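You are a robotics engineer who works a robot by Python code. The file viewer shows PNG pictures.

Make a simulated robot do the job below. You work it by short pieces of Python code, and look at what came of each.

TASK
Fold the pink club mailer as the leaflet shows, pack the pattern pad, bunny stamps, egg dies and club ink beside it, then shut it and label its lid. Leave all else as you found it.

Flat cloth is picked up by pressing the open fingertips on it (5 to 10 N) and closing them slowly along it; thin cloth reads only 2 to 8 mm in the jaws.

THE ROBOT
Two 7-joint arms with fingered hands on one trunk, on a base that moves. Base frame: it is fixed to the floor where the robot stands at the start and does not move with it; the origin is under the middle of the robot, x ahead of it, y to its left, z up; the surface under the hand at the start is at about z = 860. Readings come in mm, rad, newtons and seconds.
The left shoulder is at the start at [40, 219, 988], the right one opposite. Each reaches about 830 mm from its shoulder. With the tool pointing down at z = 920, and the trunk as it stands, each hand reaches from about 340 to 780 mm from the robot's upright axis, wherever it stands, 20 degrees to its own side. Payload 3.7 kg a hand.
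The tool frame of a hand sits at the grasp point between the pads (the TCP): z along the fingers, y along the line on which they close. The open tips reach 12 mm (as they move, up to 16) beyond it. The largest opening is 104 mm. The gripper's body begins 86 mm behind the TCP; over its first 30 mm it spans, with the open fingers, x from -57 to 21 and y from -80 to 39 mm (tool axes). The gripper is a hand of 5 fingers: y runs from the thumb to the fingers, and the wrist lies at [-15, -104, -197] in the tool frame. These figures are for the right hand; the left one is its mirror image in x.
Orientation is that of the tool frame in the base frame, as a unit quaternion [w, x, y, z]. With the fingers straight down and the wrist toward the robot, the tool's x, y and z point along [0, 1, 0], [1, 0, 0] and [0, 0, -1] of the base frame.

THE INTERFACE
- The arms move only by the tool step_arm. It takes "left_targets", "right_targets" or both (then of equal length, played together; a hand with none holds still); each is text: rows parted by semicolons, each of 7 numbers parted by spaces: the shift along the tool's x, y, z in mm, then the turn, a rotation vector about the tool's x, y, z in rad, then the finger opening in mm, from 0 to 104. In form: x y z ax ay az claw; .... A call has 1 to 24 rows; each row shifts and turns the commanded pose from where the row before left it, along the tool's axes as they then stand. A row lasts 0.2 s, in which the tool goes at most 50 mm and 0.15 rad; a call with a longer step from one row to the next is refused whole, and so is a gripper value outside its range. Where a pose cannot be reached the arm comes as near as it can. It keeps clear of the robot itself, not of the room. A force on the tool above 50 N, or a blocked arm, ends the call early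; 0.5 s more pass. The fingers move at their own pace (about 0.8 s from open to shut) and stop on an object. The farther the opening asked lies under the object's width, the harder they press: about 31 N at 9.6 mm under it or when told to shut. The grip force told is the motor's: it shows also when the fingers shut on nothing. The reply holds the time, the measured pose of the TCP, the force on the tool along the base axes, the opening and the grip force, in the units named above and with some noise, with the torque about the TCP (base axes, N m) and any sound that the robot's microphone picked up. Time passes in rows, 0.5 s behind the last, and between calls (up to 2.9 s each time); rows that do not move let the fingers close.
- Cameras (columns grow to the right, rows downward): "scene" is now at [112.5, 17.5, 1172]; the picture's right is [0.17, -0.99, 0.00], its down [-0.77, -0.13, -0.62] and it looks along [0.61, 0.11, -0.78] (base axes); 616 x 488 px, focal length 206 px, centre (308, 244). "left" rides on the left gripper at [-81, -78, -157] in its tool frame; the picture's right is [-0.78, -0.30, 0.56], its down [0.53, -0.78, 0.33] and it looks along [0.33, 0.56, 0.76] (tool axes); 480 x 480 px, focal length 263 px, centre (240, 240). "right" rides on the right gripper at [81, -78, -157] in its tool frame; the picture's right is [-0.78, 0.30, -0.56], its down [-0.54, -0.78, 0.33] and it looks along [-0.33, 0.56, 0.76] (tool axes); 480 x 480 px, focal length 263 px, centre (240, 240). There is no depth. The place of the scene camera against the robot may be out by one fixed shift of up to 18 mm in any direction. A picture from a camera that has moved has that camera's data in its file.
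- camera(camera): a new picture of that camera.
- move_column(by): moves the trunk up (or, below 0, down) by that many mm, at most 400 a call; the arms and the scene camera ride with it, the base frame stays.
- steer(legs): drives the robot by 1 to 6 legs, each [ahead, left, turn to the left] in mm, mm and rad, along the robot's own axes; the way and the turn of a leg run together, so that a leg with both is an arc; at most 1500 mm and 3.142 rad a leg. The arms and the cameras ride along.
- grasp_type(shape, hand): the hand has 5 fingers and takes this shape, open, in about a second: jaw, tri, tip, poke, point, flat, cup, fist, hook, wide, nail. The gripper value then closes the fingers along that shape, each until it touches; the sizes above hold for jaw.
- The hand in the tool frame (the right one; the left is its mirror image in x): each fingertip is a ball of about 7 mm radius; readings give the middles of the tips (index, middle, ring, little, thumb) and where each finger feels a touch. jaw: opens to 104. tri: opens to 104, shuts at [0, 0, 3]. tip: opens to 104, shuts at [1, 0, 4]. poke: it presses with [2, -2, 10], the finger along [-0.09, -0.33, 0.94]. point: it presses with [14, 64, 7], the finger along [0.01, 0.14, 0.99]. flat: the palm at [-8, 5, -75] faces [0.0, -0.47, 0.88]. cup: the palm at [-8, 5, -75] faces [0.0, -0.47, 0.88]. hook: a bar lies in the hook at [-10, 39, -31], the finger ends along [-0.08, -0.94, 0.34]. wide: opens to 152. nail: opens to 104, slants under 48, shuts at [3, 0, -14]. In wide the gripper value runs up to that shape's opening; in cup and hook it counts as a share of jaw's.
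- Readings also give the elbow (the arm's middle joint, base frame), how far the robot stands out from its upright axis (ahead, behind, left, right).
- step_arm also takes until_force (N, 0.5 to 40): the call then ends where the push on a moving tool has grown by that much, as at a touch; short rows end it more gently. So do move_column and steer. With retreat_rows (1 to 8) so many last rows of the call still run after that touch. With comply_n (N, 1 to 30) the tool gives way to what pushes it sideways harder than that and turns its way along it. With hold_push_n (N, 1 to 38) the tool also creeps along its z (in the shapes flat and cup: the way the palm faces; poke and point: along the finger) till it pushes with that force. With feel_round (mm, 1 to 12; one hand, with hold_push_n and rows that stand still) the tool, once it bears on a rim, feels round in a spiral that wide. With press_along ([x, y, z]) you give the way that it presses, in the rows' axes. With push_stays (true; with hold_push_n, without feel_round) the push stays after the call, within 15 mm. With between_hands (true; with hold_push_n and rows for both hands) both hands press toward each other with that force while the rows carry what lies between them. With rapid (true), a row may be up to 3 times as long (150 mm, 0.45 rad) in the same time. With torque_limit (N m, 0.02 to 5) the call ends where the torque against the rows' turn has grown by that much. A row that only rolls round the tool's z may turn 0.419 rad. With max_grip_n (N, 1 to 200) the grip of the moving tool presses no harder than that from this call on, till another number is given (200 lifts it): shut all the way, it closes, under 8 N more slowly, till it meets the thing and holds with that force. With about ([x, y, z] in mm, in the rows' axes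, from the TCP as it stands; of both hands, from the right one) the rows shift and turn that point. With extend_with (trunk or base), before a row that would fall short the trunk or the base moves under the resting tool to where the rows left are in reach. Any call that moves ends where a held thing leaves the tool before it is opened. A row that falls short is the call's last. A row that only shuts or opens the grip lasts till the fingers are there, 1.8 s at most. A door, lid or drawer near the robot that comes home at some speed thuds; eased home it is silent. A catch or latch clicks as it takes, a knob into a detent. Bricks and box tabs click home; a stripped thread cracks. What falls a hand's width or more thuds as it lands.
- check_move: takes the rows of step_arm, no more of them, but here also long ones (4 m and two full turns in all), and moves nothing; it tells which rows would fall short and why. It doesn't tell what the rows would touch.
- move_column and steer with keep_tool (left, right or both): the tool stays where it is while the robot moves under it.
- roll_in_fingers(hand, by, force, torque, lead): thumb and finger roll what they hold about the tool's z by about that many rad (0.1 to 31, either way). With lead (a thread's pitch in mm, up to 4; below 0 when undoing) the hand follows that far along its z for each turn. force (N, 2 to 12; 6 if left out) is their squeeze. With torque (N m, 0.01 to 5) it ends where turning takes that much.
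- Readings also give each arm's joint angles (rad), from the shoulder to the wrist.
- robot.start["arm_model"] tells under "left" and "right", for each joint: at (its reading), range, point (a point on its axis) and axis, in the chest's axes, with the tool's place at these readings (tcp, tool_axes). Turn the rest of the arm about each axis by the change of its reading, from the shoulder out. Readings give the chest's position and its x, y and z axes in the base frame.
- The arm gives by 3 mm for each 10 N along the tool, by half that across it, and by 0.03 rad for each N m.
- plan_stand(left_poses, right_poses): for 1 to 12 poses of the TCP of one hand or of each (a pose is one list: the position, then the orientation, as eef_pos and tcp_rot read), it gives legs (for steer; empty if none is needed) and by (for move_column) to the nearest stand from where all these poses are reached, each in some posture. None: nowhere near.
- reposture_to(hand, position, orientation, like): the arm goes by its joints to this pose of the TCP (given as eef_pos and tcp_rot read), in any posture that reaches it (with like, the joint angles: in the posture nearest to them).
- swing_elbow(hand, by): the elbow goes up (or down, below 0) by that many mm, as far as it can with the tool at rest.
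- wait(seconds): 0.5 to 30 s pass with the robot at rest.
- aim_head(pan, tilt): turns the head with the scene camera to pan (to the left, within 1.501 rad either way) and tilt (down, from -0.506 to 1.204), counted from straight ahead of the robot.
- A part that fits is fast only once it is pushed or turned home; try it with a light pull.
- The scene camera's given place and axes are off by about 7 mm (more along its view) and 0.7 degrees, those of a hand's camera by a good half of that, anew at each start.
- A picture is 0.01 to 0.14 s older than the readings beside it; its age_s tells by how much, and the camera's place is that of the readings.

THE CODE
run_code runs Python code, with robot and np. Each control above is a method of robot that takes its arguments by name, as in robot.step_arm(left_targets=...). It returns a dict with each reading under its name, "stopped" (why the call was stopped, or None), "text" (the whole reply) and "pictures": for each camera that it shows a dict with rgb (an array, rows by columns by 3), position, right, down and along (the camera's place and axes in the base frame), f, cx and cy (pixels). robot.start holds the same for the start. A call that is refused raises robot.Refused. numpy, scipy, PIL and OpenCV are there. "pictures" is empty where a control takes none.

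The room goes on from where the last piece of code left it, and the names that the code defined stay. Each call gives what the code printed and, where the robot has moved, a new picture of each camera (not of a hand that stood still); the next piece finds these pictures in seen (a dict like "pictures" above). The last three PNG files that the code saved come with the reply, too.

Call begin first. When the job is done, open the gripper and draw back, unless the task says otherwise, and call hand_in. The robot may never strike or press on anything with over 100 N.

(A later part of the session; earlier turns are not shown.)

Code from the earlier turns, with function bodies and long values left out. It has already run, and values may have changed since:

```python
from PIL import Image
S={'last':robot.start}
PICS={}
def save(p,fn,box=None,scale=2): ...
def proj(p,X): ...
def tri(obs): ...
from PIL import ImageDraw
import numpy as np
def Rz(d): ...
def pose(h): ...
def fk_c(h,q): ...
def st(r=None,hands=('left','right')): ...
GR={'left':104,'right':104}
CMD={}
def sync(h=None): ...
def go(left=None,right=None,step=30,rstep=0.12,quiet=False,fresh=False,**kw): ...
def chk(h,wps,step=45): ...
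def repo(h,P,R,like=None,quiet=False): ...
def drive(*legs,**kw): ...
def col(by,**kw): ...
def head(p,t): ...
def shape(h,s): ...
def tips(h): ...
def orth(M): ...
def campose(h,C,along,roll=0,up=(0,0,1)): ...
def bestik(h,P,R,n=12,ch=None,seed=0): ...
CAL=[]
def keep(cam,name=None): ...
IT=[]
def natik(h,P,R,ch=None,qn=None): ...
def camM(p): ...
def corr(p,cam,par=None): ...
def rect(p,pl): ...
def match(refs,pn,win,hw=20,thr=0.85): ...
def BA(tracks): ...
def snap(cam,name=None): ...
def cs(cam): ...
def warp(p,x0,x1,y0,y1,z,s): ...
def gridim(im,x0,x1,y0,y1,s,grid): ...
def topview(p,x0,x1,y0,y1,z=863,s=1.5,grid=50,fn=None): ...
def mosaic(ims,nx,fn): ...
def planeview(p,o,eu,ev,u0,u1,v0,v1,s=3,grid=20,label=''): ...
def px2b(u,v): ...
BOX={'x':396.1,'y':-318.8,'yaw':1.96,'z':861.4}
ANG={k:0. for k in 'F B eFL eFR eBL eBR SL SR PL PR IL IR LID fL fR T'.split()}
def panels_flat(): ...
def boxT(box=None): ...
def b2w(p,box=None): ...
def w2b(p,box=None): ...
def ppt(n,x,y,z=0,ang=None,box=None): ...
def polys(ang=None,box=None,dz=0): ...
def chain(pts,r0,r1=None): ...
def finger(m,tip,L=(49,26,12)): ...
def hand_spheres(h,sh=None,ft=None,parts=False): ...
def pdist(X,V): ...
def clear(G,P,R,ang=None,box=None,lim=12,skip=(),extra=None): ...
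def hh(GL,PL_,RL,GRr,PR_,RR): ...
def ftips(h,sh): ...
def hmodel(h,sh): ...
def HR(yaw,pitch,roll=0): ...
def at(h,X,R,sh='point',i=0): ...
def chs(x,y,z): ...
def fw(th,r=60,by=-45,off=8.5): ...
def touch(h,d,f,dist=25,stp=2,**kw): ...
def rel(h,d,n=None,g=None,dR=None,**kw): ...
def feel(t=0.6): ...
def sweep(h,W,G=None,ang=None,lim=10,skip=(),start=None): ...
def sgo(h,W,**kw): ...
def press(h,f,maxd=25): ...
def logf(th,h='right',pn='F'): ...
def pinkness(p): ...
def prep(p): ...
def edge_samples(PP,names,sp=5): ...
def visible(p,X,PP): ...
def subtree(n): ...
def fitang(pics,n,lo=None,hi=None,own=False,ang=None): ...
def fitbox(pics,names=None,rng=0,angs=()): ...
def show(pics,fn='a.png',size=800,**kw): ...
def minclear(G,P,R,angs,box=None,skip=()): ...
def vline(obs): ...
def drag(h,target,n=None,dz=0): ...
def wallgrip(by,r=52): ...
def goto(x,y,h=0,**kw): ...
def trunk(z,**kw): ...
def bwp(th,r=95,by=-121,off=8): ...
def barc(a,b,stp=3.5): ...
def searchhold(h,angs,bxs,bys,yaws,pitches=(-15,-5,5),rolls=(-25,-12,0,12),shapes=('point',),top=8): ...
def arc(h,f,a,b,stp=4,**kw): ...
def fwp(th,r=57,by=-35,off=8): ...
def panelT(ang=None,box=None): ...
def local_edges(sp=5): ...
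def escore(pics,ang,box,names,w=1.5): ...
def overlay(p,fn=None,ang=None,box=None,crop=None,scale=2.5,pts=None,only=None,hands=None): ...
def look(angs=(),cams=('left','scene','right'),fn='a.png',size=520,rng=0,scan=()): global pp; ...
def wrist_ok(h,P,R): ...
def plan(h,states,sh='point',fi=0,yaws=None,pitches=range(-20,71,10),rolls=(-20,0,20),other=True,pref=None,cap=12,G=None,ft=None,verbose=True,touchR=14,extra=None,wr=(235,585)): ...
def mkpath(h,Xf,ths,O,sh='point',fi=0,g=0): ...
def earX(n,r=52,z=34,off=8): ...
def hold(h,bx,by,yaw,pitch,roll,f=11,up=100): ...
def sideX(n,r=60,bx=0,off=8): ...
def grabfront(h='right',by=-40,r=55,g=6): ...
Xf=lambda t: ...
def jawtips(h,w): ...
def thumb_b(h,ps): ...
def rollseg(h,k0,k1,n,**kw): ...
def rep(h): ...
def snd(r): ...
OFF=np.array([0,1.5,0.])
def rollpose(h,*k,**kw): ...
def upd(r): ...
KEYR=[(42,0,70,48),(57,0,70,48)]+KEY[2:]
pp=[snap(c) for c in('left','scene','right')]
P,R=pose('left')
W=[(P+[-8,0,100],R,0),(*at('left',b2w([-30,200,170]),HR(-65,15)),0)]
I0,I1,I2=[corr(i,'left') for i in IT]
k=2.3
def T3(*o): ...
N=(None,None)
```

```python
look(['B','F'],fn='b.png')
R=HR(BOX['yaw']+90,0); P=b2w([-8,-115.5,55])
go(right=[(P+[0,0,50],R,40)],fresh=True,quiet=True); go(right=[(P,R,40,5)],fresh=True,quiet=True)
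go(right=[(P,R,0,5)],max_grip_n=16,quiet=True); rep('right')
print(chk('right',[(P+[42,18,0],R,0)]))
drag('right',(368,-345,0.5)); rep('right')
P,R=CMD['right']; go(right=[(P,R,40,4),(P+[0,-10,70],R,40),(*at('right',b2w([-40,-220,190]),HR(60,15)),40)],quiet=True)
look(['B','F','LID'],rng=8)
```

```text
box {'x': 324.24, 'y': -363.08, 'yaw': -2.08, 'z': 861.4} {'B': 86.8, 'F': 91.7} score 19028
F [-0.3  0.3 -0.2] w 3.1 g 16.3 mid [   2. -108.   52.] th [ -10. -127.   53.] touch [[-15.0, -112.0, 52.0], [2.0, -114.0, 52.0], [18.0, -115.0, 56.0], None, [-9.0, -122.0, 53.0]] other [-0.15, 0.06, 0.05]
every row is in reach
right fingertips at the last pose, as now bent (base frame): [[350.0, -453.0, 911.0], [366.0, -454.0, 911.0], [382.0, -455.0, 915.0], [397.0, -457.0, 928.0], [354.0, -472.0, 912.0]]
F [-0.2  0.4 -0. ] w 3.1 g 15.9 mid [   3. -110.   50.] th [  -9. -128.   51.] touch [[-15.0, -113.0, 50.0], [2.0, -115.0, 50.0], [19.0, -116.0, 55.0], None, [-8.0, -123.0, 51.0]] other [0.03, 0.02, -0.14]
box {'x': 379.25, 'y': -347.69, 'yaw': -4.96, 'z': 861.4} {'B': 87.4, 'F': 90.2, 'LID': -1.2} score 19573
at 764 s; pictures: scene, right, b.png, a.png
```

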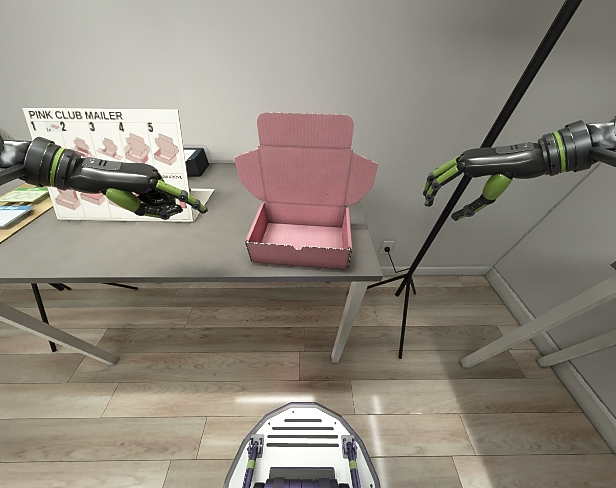

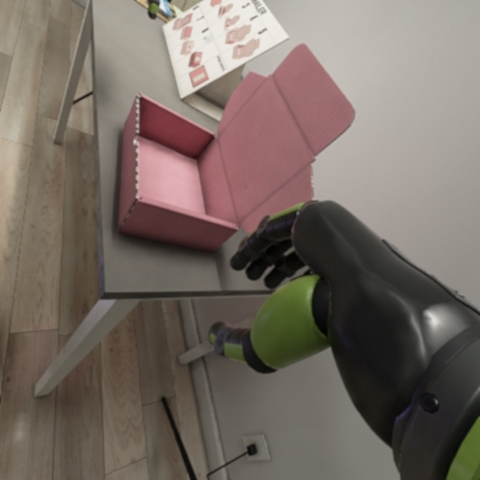

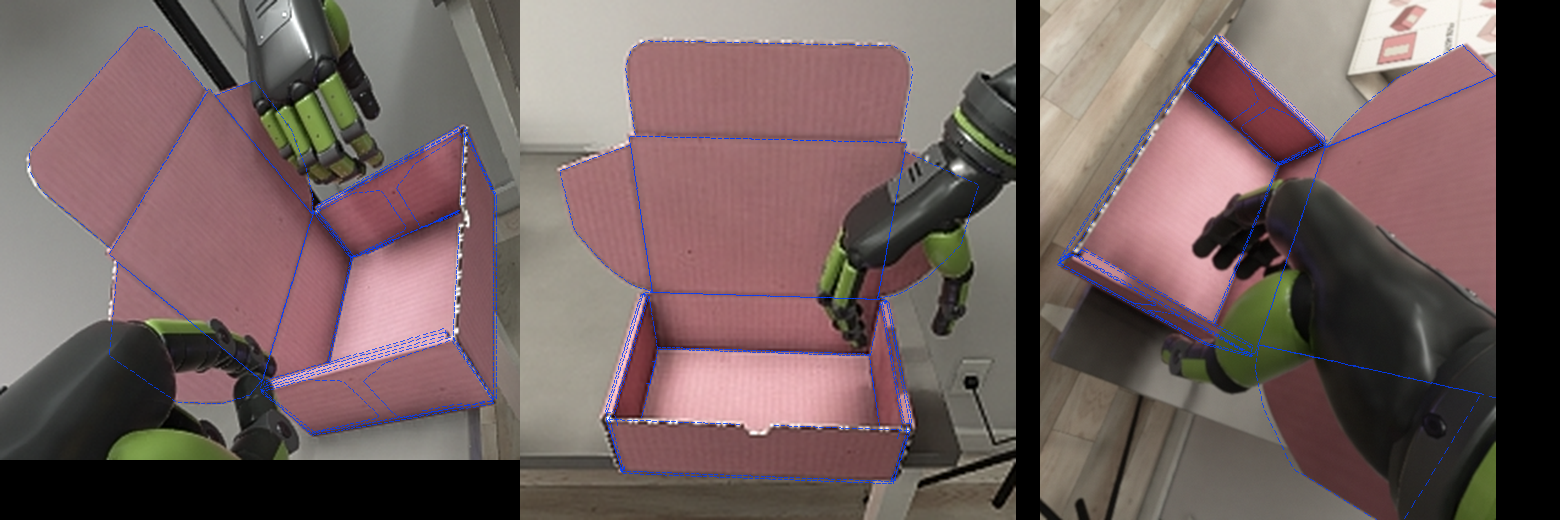

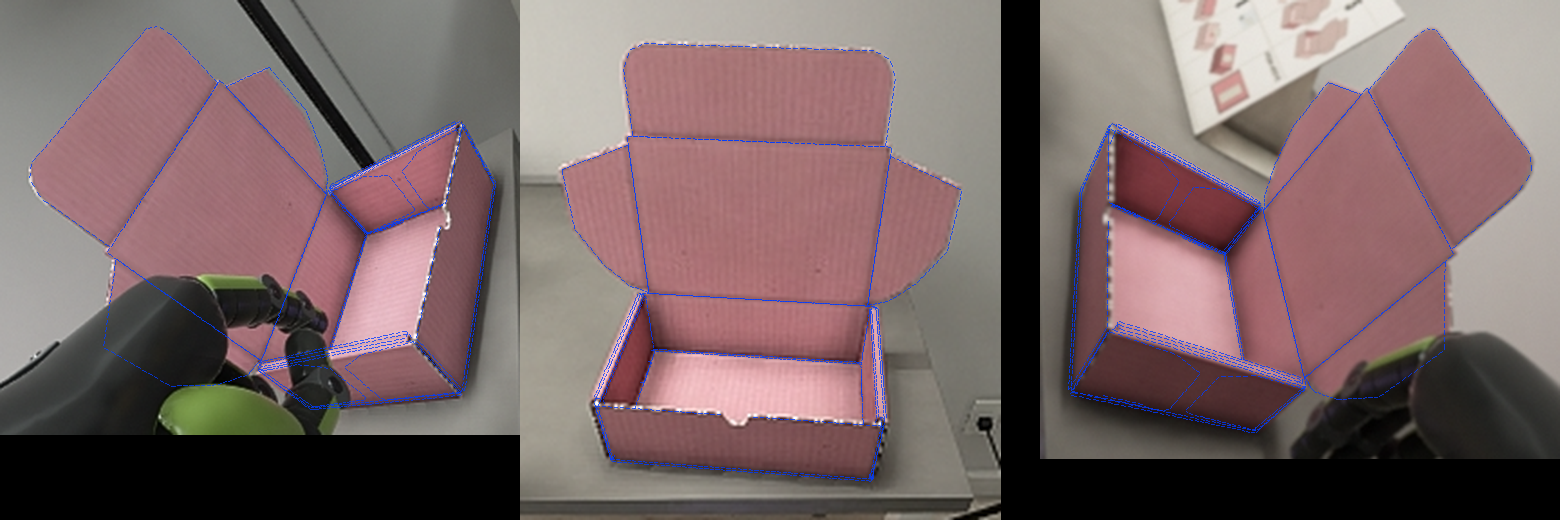

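```python
import inspect, glob
print(list(PICS.keys())); print(len(CAL), type(IT), list(IT.keys()) if isinstance(IT,dict) else len(IT))
print(sorted(glob.glob('*.png')))
st()
```

```text
['h_r', 'h_l', 'h_r2', 'h_l2', 'h_r3', 'R0', 'L0']
48 <class 'list'> 3
['a.png', 'b.png', 'c.png']
t 764.4 stopped: None
  left [289.2, -100.3, 1014.4] z [ 0.11 -0.23 -0.97] y [ 0.41 -0.87  0.26] F [0.0, -0.3, 0.2] w 0.0 g 0.1 point
     q [1.082, 1.201, -0.641, 1.847, 1.986, -1.278, -0.527] elb [4.2, 159.4, 1043.1]
  right [311.3, -626.6, 1036.8] z [ 0.12  0.23 -0.97] y [0.48 0.84 0.26] F [-0.2, 0.9, 0.7] w 40.5 g 0.1 jaw
     q [1.258, 1.223, -0.796, 1.731, 2.014, -1.279, -0.536] elb [5.7, -862.9, 1065.0]
  * right joints allow a turn about the tool's z of [3.665, -2.269]
at 764 s; pictures: none, as the robot has not moved
```

```python
s=open('lib4.py').read(); i=s.find('def finger'); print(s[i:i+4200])
ims=[Image.fromarray(p['rgb']) for p in IT]
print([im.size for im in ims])
mosaic([im.resize((int(im.width*1.4),int(im.height*1.4))) for im in ims],3,'a.png')
mosaic([Image.fromarray(PICS[k]['rgb']).resize((800,800),Image.LANCZOS) for k in('L0','R0')],2,'b.png')
```

```text
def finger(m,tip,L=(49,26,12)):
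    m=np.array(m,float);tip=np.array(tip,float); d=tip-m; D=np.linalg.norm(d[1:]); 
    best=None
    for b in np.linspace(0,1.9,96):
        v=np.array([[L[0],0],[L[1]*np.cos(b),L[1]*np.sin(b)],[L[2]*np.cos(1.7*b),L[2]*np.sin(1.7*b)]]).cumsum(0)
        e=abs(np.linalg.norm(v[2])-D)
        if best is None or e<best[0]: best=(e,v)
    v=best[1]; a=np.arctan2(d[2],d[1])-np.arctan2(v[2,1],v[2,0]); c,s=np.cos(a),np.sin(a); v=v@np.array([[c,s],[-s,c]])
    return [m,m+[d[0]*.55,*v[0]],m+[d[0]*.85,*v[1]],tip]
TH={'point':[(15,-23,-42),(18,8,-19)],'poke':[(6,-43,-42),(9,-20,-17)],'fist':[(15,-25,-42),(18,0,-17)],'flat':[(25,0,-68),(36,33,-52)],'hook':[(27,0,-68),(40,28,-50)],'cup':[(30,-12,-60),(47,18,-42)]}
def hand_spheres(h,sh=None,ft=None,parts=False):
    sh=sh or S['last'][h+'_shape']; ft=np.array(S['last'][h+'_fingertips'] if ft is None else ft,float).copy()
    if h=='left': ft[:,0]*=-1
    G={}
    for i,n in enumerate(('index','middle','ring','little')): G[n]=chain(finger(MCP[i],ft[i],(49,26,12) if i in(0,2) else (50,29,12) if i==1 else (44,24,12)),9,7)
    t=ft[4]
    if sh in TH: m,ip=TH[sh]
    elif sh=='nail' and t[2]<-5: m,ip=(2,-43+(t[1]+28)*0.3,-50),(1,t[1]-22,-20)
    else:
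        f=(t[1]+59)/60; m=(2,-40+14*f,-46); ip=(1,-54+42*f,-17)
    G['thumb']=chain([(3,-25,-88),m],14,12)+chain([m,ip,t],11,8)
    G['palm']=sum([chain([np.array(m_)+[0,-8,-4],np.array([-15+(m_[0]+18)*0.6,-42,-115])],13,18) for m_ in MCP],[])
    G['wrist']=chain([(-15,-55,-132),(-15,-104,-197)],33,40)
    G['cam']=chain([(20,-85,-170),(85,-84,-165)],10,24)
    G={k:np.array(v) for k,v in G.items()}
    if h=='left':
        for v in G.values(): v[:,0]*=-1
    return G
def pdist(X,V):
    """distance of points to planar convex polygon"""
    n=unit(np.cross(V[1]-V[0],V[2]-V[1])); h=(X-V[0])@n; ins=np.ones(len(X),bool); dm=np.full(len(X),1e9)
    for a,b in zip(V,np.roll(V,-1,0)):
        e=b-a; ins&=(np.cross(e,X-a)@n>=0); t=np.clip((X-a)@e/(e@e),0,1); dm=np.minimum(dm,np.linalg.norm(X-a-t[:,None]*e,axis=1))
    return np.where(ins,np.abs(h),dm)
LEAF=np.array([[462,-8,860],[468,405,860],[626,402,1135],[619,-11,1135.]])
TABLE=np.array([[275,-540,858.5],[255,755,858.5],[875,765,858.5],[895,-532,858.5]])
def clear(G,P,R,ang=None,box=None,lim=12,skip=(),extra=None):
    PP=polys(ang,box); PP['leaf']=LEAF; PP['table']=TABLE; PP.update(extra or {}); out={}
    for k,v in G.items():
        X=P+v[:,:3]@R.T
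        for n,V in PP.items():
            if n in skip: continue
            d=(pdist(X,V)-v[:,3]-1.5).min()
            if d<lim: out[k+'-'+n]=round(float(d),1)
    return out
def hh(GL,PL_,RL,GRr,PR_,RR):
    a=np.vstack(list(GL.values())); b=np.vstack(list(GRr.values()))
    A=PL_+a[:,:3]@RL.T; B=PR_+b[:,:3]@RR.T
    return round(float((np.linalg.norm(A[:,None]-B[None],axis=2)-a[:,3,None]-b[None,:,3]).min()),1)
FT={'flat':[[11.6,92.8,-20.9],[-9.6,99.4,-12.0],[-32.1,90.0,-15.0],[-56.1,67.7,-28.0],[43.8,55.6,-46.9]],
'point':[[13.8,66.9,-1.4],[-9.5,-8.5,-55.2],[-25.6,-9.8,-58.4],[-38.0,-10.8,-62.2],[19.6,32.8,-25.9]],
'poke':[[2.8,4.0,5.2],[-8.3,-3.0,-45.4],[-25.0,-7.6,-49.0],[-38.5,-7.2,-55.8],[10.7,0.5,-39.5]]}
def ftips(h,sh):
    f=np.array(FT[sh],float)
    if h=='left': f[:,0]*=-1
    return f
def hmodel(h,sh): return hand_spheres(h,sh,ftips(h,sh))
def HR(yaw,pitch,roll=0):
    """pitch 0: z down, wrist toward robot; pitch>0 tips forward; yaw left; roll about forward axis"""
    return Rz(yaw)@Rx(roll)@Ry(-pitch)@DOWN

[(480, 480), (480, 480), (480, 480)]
at 764 s; pictures: b.png
```

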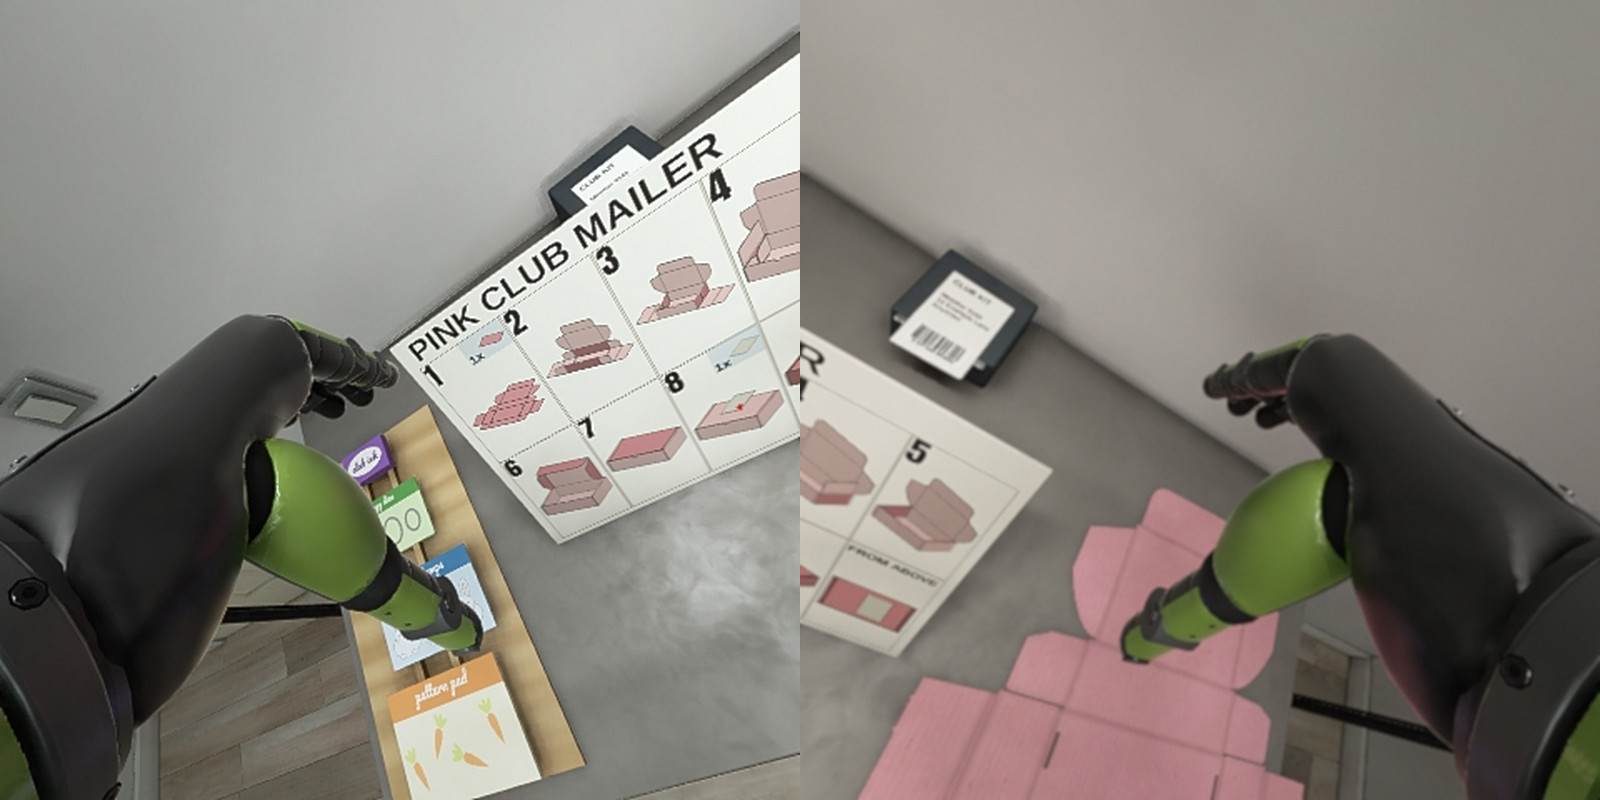

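```python
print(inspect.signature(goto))
r=robot.step_arm(left_targets='0 0 0 0 0 0 0',max_grip_n=12); upd(r)
goto(-153,370,0)
shape('left','wide')
head(0.35,0.8)
st()
W=[(np.array([330,596,1010.]),HR(0,0),152)]
print(chk('left',W))
print(natik('left',W[0][0],W[0][1]))
```

```text
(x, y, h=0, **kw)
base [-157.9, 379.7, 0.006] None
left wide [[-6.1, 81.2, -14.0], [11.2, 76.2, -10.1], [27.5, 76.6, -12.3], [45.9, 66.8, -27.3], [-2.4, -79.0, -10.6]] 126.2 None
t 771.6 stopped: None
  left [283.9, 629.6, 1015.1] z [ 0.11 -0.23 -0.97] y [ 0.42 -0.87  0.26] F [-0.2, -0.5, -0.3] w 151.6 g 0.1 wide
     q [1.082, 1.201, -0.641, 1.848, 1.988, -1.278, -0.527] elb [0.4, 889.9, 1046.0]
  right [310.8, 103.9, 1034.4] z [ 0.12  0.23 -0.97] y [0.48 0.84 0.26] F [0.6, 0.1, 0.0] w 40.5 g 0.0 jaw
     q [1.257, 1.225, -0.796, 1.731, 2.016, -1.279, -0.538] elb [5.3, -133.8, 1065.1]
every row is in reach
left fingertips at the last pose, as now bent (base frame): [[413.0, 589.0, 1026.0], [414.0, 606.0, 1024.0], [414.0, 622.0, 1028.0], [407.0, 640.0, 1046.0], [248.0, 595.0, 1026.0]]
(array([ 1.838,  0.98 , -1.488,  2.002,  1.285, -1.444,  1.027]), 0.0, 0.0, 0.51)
at 772 s; pictures: scene, right, left
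```

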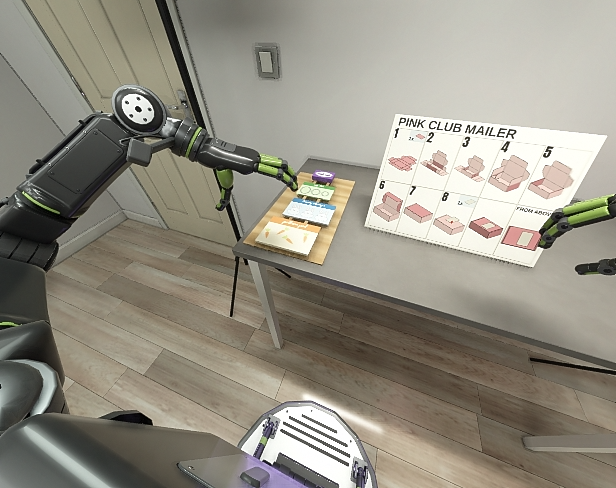

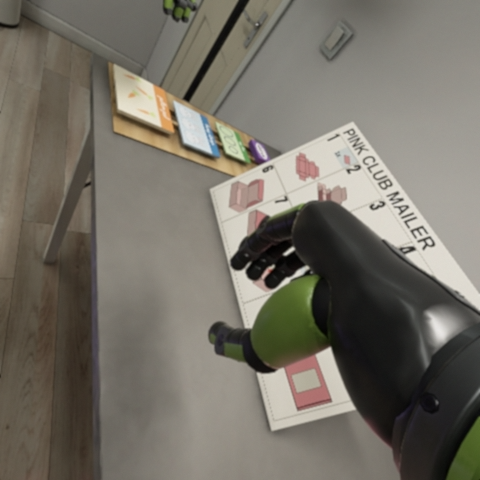

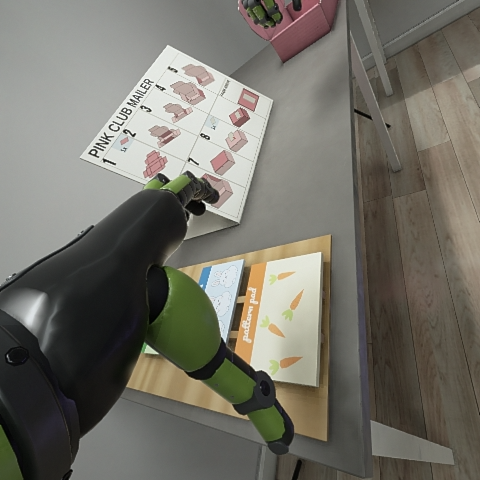

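```python
sync()
go(left=[(np.array([340,596,990.]),HR(0,0),152)],quiet=True)
WT={}
for w in (152,130,120,114,108,100,94,82):
    r=rel('left',[0,0,0],n=3,g=w,quiet=True) if False else go(left=[(CMD['left'][0],CMD['left'][1],w,3)],quiet=True)
    WT[w]=np.array(r['left_fingertips']); print(w,r['left_gripper_width'],r['left_fingertips'])
go(left=[(CMD['left'][0],CMD['left'][1],114,3)])
pl=snap('left'); psn=snap('scene'); pr=snap('right')
ITEMS={'pad':(290,399,521,671,884.5),'stamps':(420,515.5,509,652,884),'dies':(544,627,541,659,882),'ink':(661,711,565,643,894)}
def drawrect(p,rects,fn=None,crop=None,scale=2,pts=()):
    im=Image.fromarray(p['rgb']); crop=crop or (0,0,im.width,im.height); im=im.crop(crop); im=im.resize((int(im.width*scale),int(im.height*scale)),Image.LANCZOS); d=ImageDraw.Draw(im,'RGBA')
    for V in rects:
        uv=(proj(p,np.array(V,float))-crop[:2])*scale; d.line([tuple(x) for x in uv]+[tuple(uv[0])],fill=(255,0,0,200),width=1)
    for X in pts:
        u,v=(proj(p,X)-crop[:2])*scale; d.ellipse([u-3,v-3,u+3,v+3],outline=(255,255,0,255))
    if fn: im.save(fn)
    return im
def irect(k):
    a,b,c,d,z=ITEMS[k]; return [(a,c,z),(b,c,z),(b,d,z),(a,d,z)]
mosaic([drawrect(pl,[irect(k) for k in ITEMS],pts=tips('left')),drawrect(psn,[irect(k) for k in ITEMS],crop=(180,100,420,340),scale=4,pts=tips('left'))],2,'a.png')
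```

```text
152 151.6 [[-6.3, 82.0, -14.8], [11.0, 83.4, -13.3], [27.1, 83.5, -16.9], [44.7, 76.2, -34.3], [-0.1, -83.8, -15.7]]
130 131.2 [[-5.9, 70.9, -5.2], [10.7, 71.5, -3.3], [27.7, 73.5, -8.1], [43.2, 68.5, -28.5], [0.0, -71.5, -5.7]]
120 120.2 [[-6.1, 60.7, -0.2], [11.1, 63.8, 0.3], [26.8, 68.5, -4.4], [43.2, 64.9, -24.9], [-0.3, -61.3, -1.3]]
114 115.4 [[-6.8, 63.7, 0.6], [11.2, 63.6, 1.6], [28.1, 64.8, -2.6], [43.1, 62.3, -23.3], [-0.3, -62.9, -0.7]]
108 106.9 [[-6.1, 61.1, 2.0], [10.8, 61.0, 3.0], [27.4, 62.1, -0.4], [42.8, 59.7, -20.6], [-0.5, -61.5, 1.2]]
100 95.0 [[-6.0, 56.9, 3.2], [11.6, 58.0, 3.8], [27.7, 57.3, 0.4], [43.1, 56.8, -17.9], [0.4, -58.3, 2.3]]
94 94.8 [[-5.7, 53.6, 4.0], [10.6, 55.2, 3.9], [27.8, 55.4, -0.1], [43.3, 52.9, -17.7], [0.0, -54.8, 3.0]]
82 83.0 [[-5.6, 46.6, 4.1], [10.4, 47.8, 4.1], [27.0, 49.1, -0.6], [41.5, 46.1, -14.0], [-0.3, -47.7, 4.1]]
t 785.0 stopped: None
  left [339.8, 595.6, 991.4] z [ 0.  0. -1.] y [ 1. -0.  0.] F [0.4, -0.4, -0.1] w 113.8 g 0.0 wide
     q [1.361, 0.874, -0.944, 1.991, 1.073, -1.689, 0.911] elb [95.7, 830.7, 1055.4]
  * left_mean force [0.0, 0.09, -0.05]
  * right_mean force [0.02, 0.25, 0.31]
  * left joints allow a turn about the tool's z of [3.316, -2.618]
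at 785 s; pictures: scene, left, a.png
```

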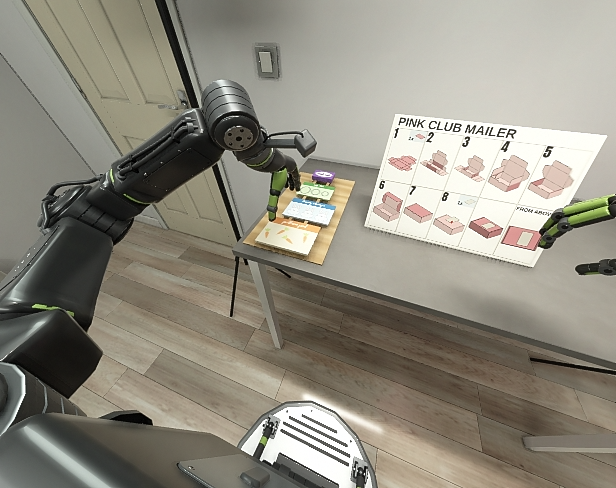

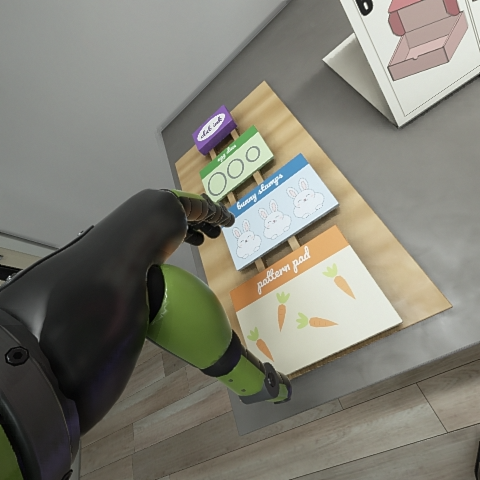

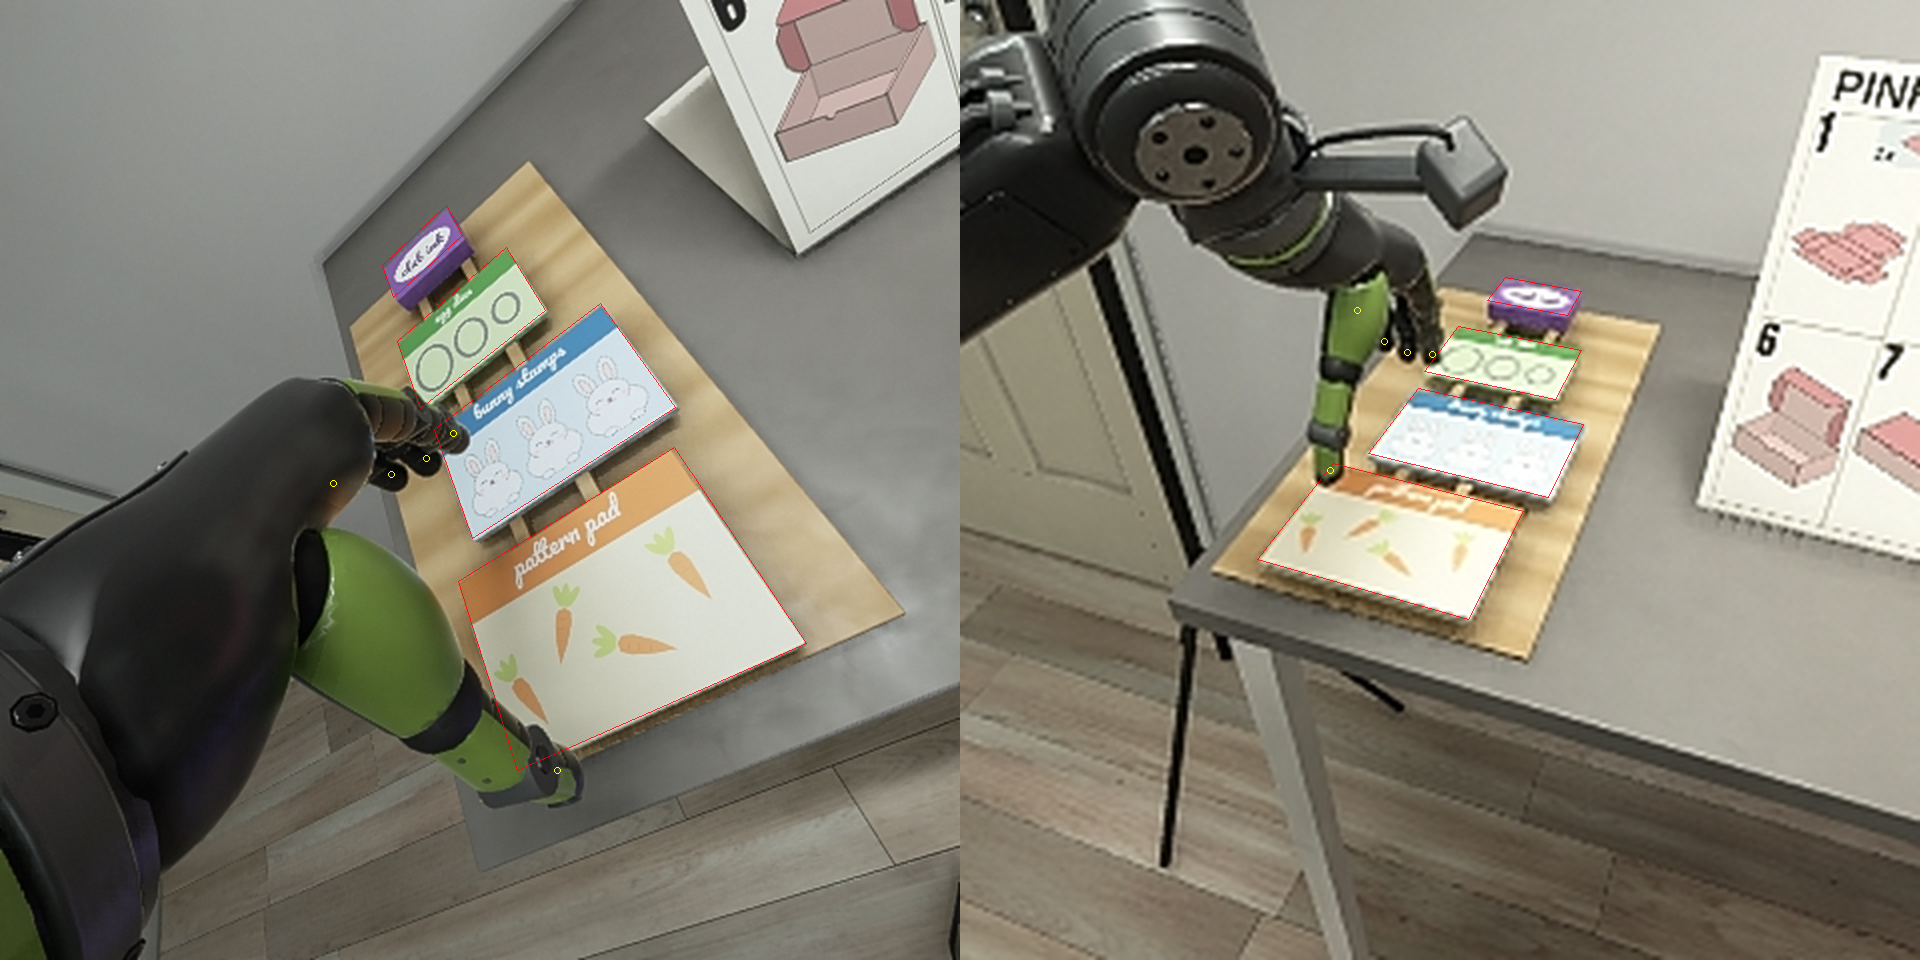

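```python
R=HR(0,0)
go(left=[(np.array([344.0,596,930.]),R,117),(np.array([344.0,596,900.]),R,117,3),(np.array([344.0,596,900.]),R,117,2)])
print(np.round(tips('left'),1))
pl=snap('left'); psn=snap('scene'); pr=snap('right')
RAILS=[[(300,y-5,876),(720,y-5,876),(720,y+5,876),(300,y+5,876)] for y in (572,620)]
mosaic([drawrect(pl,[irect(k) for k in ITEMS]+RAILS,pts=tips('left')),drawrect(psn,[irect(k) for k in ITEMS],crop=(220,150,360,290),scale=6.86,pts=tips('left'))],2,'a.png')
```

```text
t 787.0 stopped: None
  left [345.7, 594.7, 901.6] z [ 0.  0. -1.] y [ 1. -0.  0.] F [0.3, -0.7, -0.1] w 118.4 g 0.0 wide
     q [1.185, 0.922, -1.042, 2.033, 0.913, -1.501, 0.962] elb [75.3, 841.7, 1016.9]
  * left_mean force [0.26, -0.04, 0.08]
  * right_mean force [-0.33, 0.02, 0.04]
  * left joints allow a turn about the tool's z of [3.491, -2.269]
  ! left off by [ 1.7 -1.3  1.6] 0.001
[[411.5 588.4 902.8]
 [411.9 605.7 901.5]
 [411.8 622.7 904.5]
 [409.6 637.8 924.8]
 [279.4 594.9 903.2]]
at 787 s; pictures: scene, left, a.png
```

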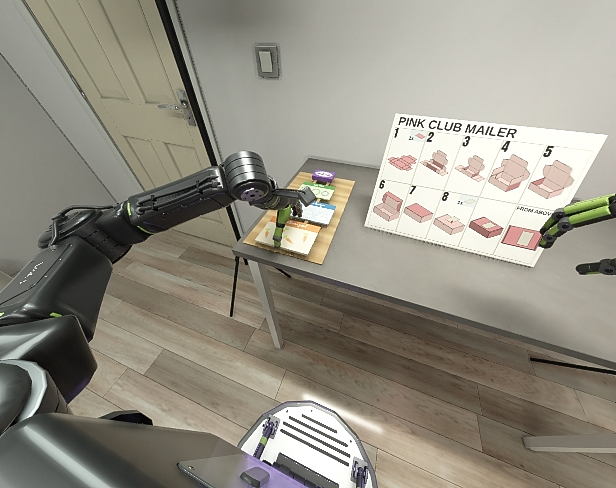

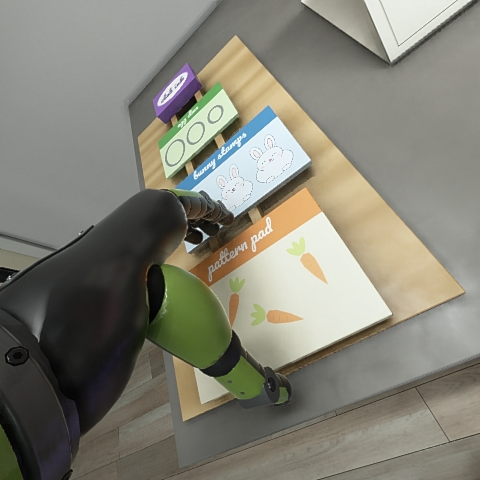

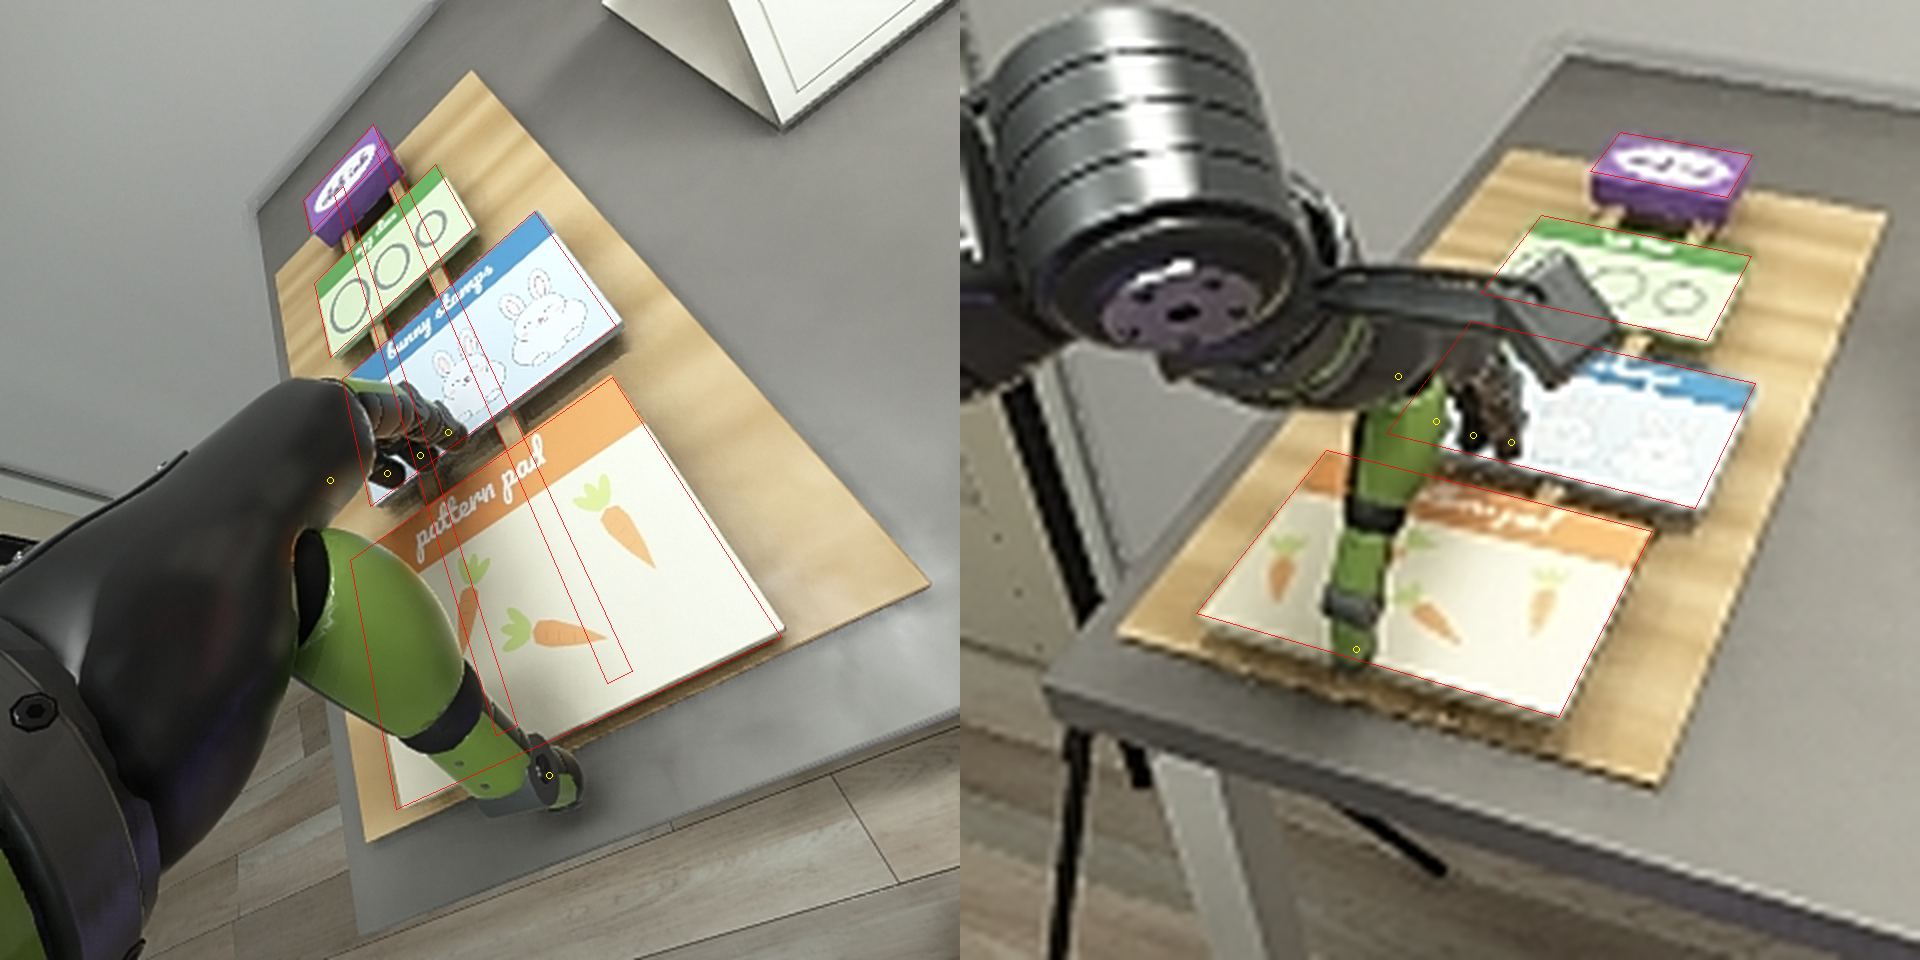

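```python
def fine(h,P,R=None,g=None,it=2,**kw):
    for i in range(it):
        e=np.array(P,float)-pose(h)[0]
        if np.abs(e).max()<0.7: break
        g_=GR[h] if g is None else g
        go(**{h:[(CMD[h][0]+e,CMD[h][1] if R is None else R,g_,2)]},quiet=True,**kw)
    print(h,'at',np.round(pose(h)[0],1))
fine('left',[343.6,596,900])
r=go(left=[(CMD['left'][0]+[0,0,-20.5],R,117,10)],until_force=2)
print(np.round(tips('left'),1))
pl=snap('left')
drawrect(pl,[irect(k) for k in ITEMS],'a.png',crop=(140,130,420,430),scale=3.3,pts=tips('left'))
```

```text
! left off by [ 0.8 -2.   1.4] 0.002
left at [343.7 596.3 899.6]
t 790.8 stopped: None
  left [343.0, 595.7, 880.3] z [ 0.  0. -1.] y [ 1. -0.  0.] F [0.5, 0.2, 0.2] w 118.5 g 0.1 wide
     q [1.134, 0.935, -1.056, 2.04, 0.871, -1.456, 0.97] elb [67.4, 840.7, 1010.0]
  * left_touch [[-6.2, 58.5, -4.9], None, None, None, None]
  * left joints allow a turn about the tool's z of [3.665, -2.443]
  ! left off by [ 0.2 -2.3  2.2] 0.001
[[408.8 589.4 881.5]
 [409.2 606.7 880.2]
 [409.1 623.7 883.2]
 [406.9 638.8 903.5]
 [276.7 595.9 881.9]]
at 791 s; pictures: scene, left, a.png
```

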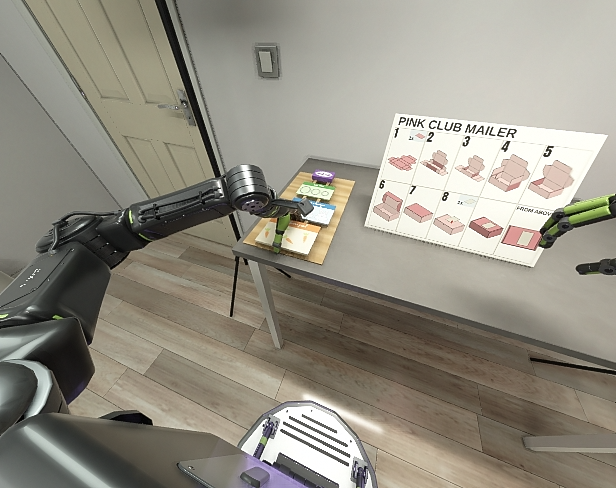

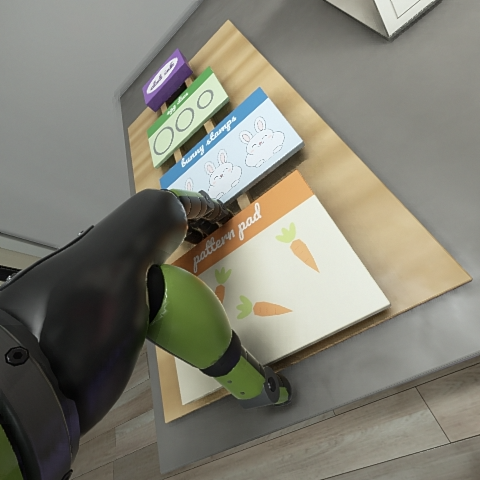

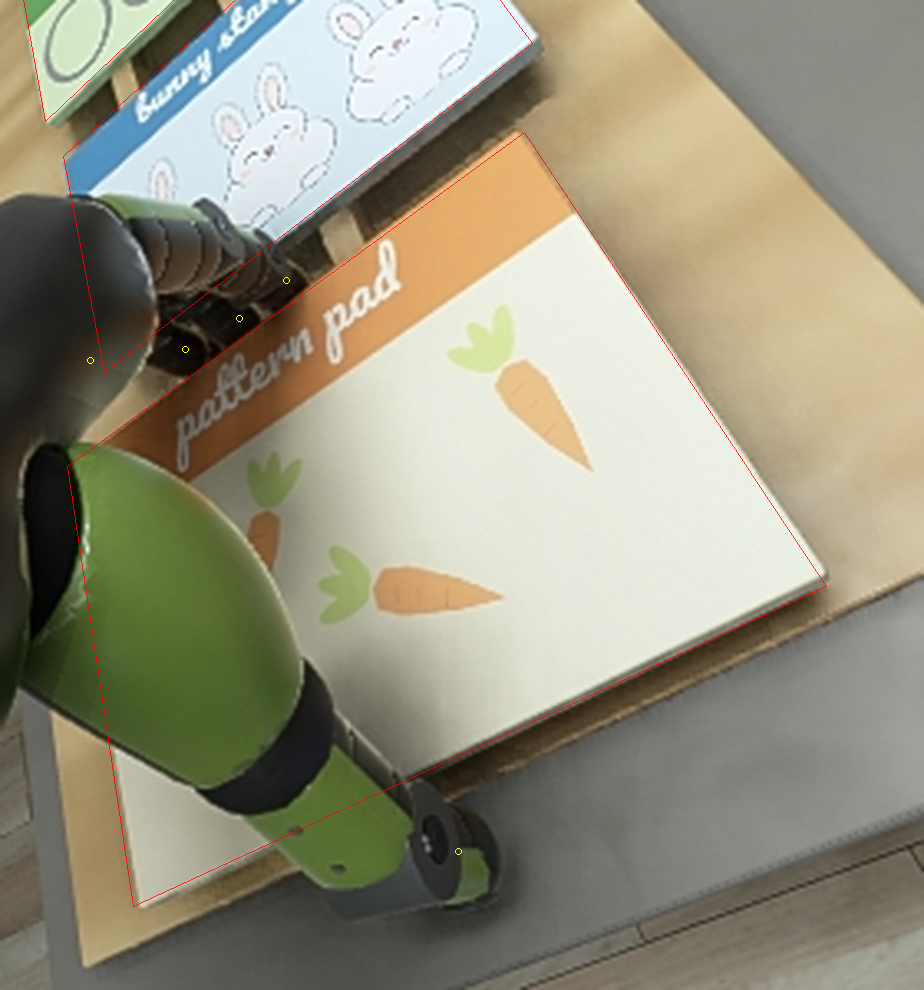

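```python
r=go(left=[(CMD['left'][0]+[3,0,-0.8],R,117,2)],quiet=True)
r=go(left=[(CMD['left'][0],R,90,4)],max_grip_n=14)
print(np.round(tips('left'),1))
r=go(left=[(CMD['left'][0]+[0,0,15],R,90,5),(CMD['left'][0]+[0,0,15],R,90,3)])
print(np.round(tips('left'),1))
pl=snap('left'); psn=snap('scene')
mosaic([drawrect(pl,[],crop=(140,130,420,430),scale=3.2,pts=tips('left')),drawrect(psn,[],crop=(220,150,360,290),scale=6.86,pts=tips('left'))],2,'a.png')
```

```text
t 793.1 stopped: None
  left [346.6, 596.5, 881.7] z [ 0.01 -0.   -1.  ] y [ 1.   -0.    0.01] F [0.7, 0.6, 6.0] w 99.1 g 13.9 wide
     q [1.138, 0.93, -1.054, 2.028, 0.867, -1.452, 0.967] elb [69.5, 841.8, 1009.6]
  * left_mean force [-0.64, 0.36, 4.86]
  * left_touch [[-5.2, 56.1, -2.2], [11.2, 55.4, 3.0], [27.5, 55.8, -1.0], None, [0.0, -54.8, -2.5]]
  * right_mean force [0.08, 0.0, 0.06]
  * left joints allow a turn about the tool's z of [3.665, -2.443]
  ! left off by [ 0.8 -1.5  4.4] 0.006
[[408.7 590.3 880.4]
 [407.5 607.5 878.9]
 [407.9 624.3 883.3]
 [400.5 639.6 899. ]
 [286.7 595.9 880. ]]
t 794.8 stopped: None
  left [346.1, 596.8, 893.0] z [-0.  0. -1.] y [ 1. -0. -0.] F [-1.1, 0.0, -1.2] w 99.6 g 14.1 wide
     q [1.162, 0.925, -1.04, 2.026, 0.897, -1.482, 0.956] elb [73.5, 842.3, 1015.2]
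  * left_mean force [0.19, 0.41, -0.76]
  * left_touch [[-6.1, 56.5, -2.4], [11.5, 54.8, 2.4], None, None, [0.6, -54.3, -2.5]]
  * right_mean force [-0.07, -0.27, 0.12]
  * left joints allow a turn about the tool's z of [3.491, -2.269]
[[406.3 591.3 891.8]
 [407.  607.9 889.7]
 [408.8 624.  893. ]
 [400.1 640.  909.8]
 [286.2 596.1 891.8]]
at 795 s; pictures: scene, left, a.png
```

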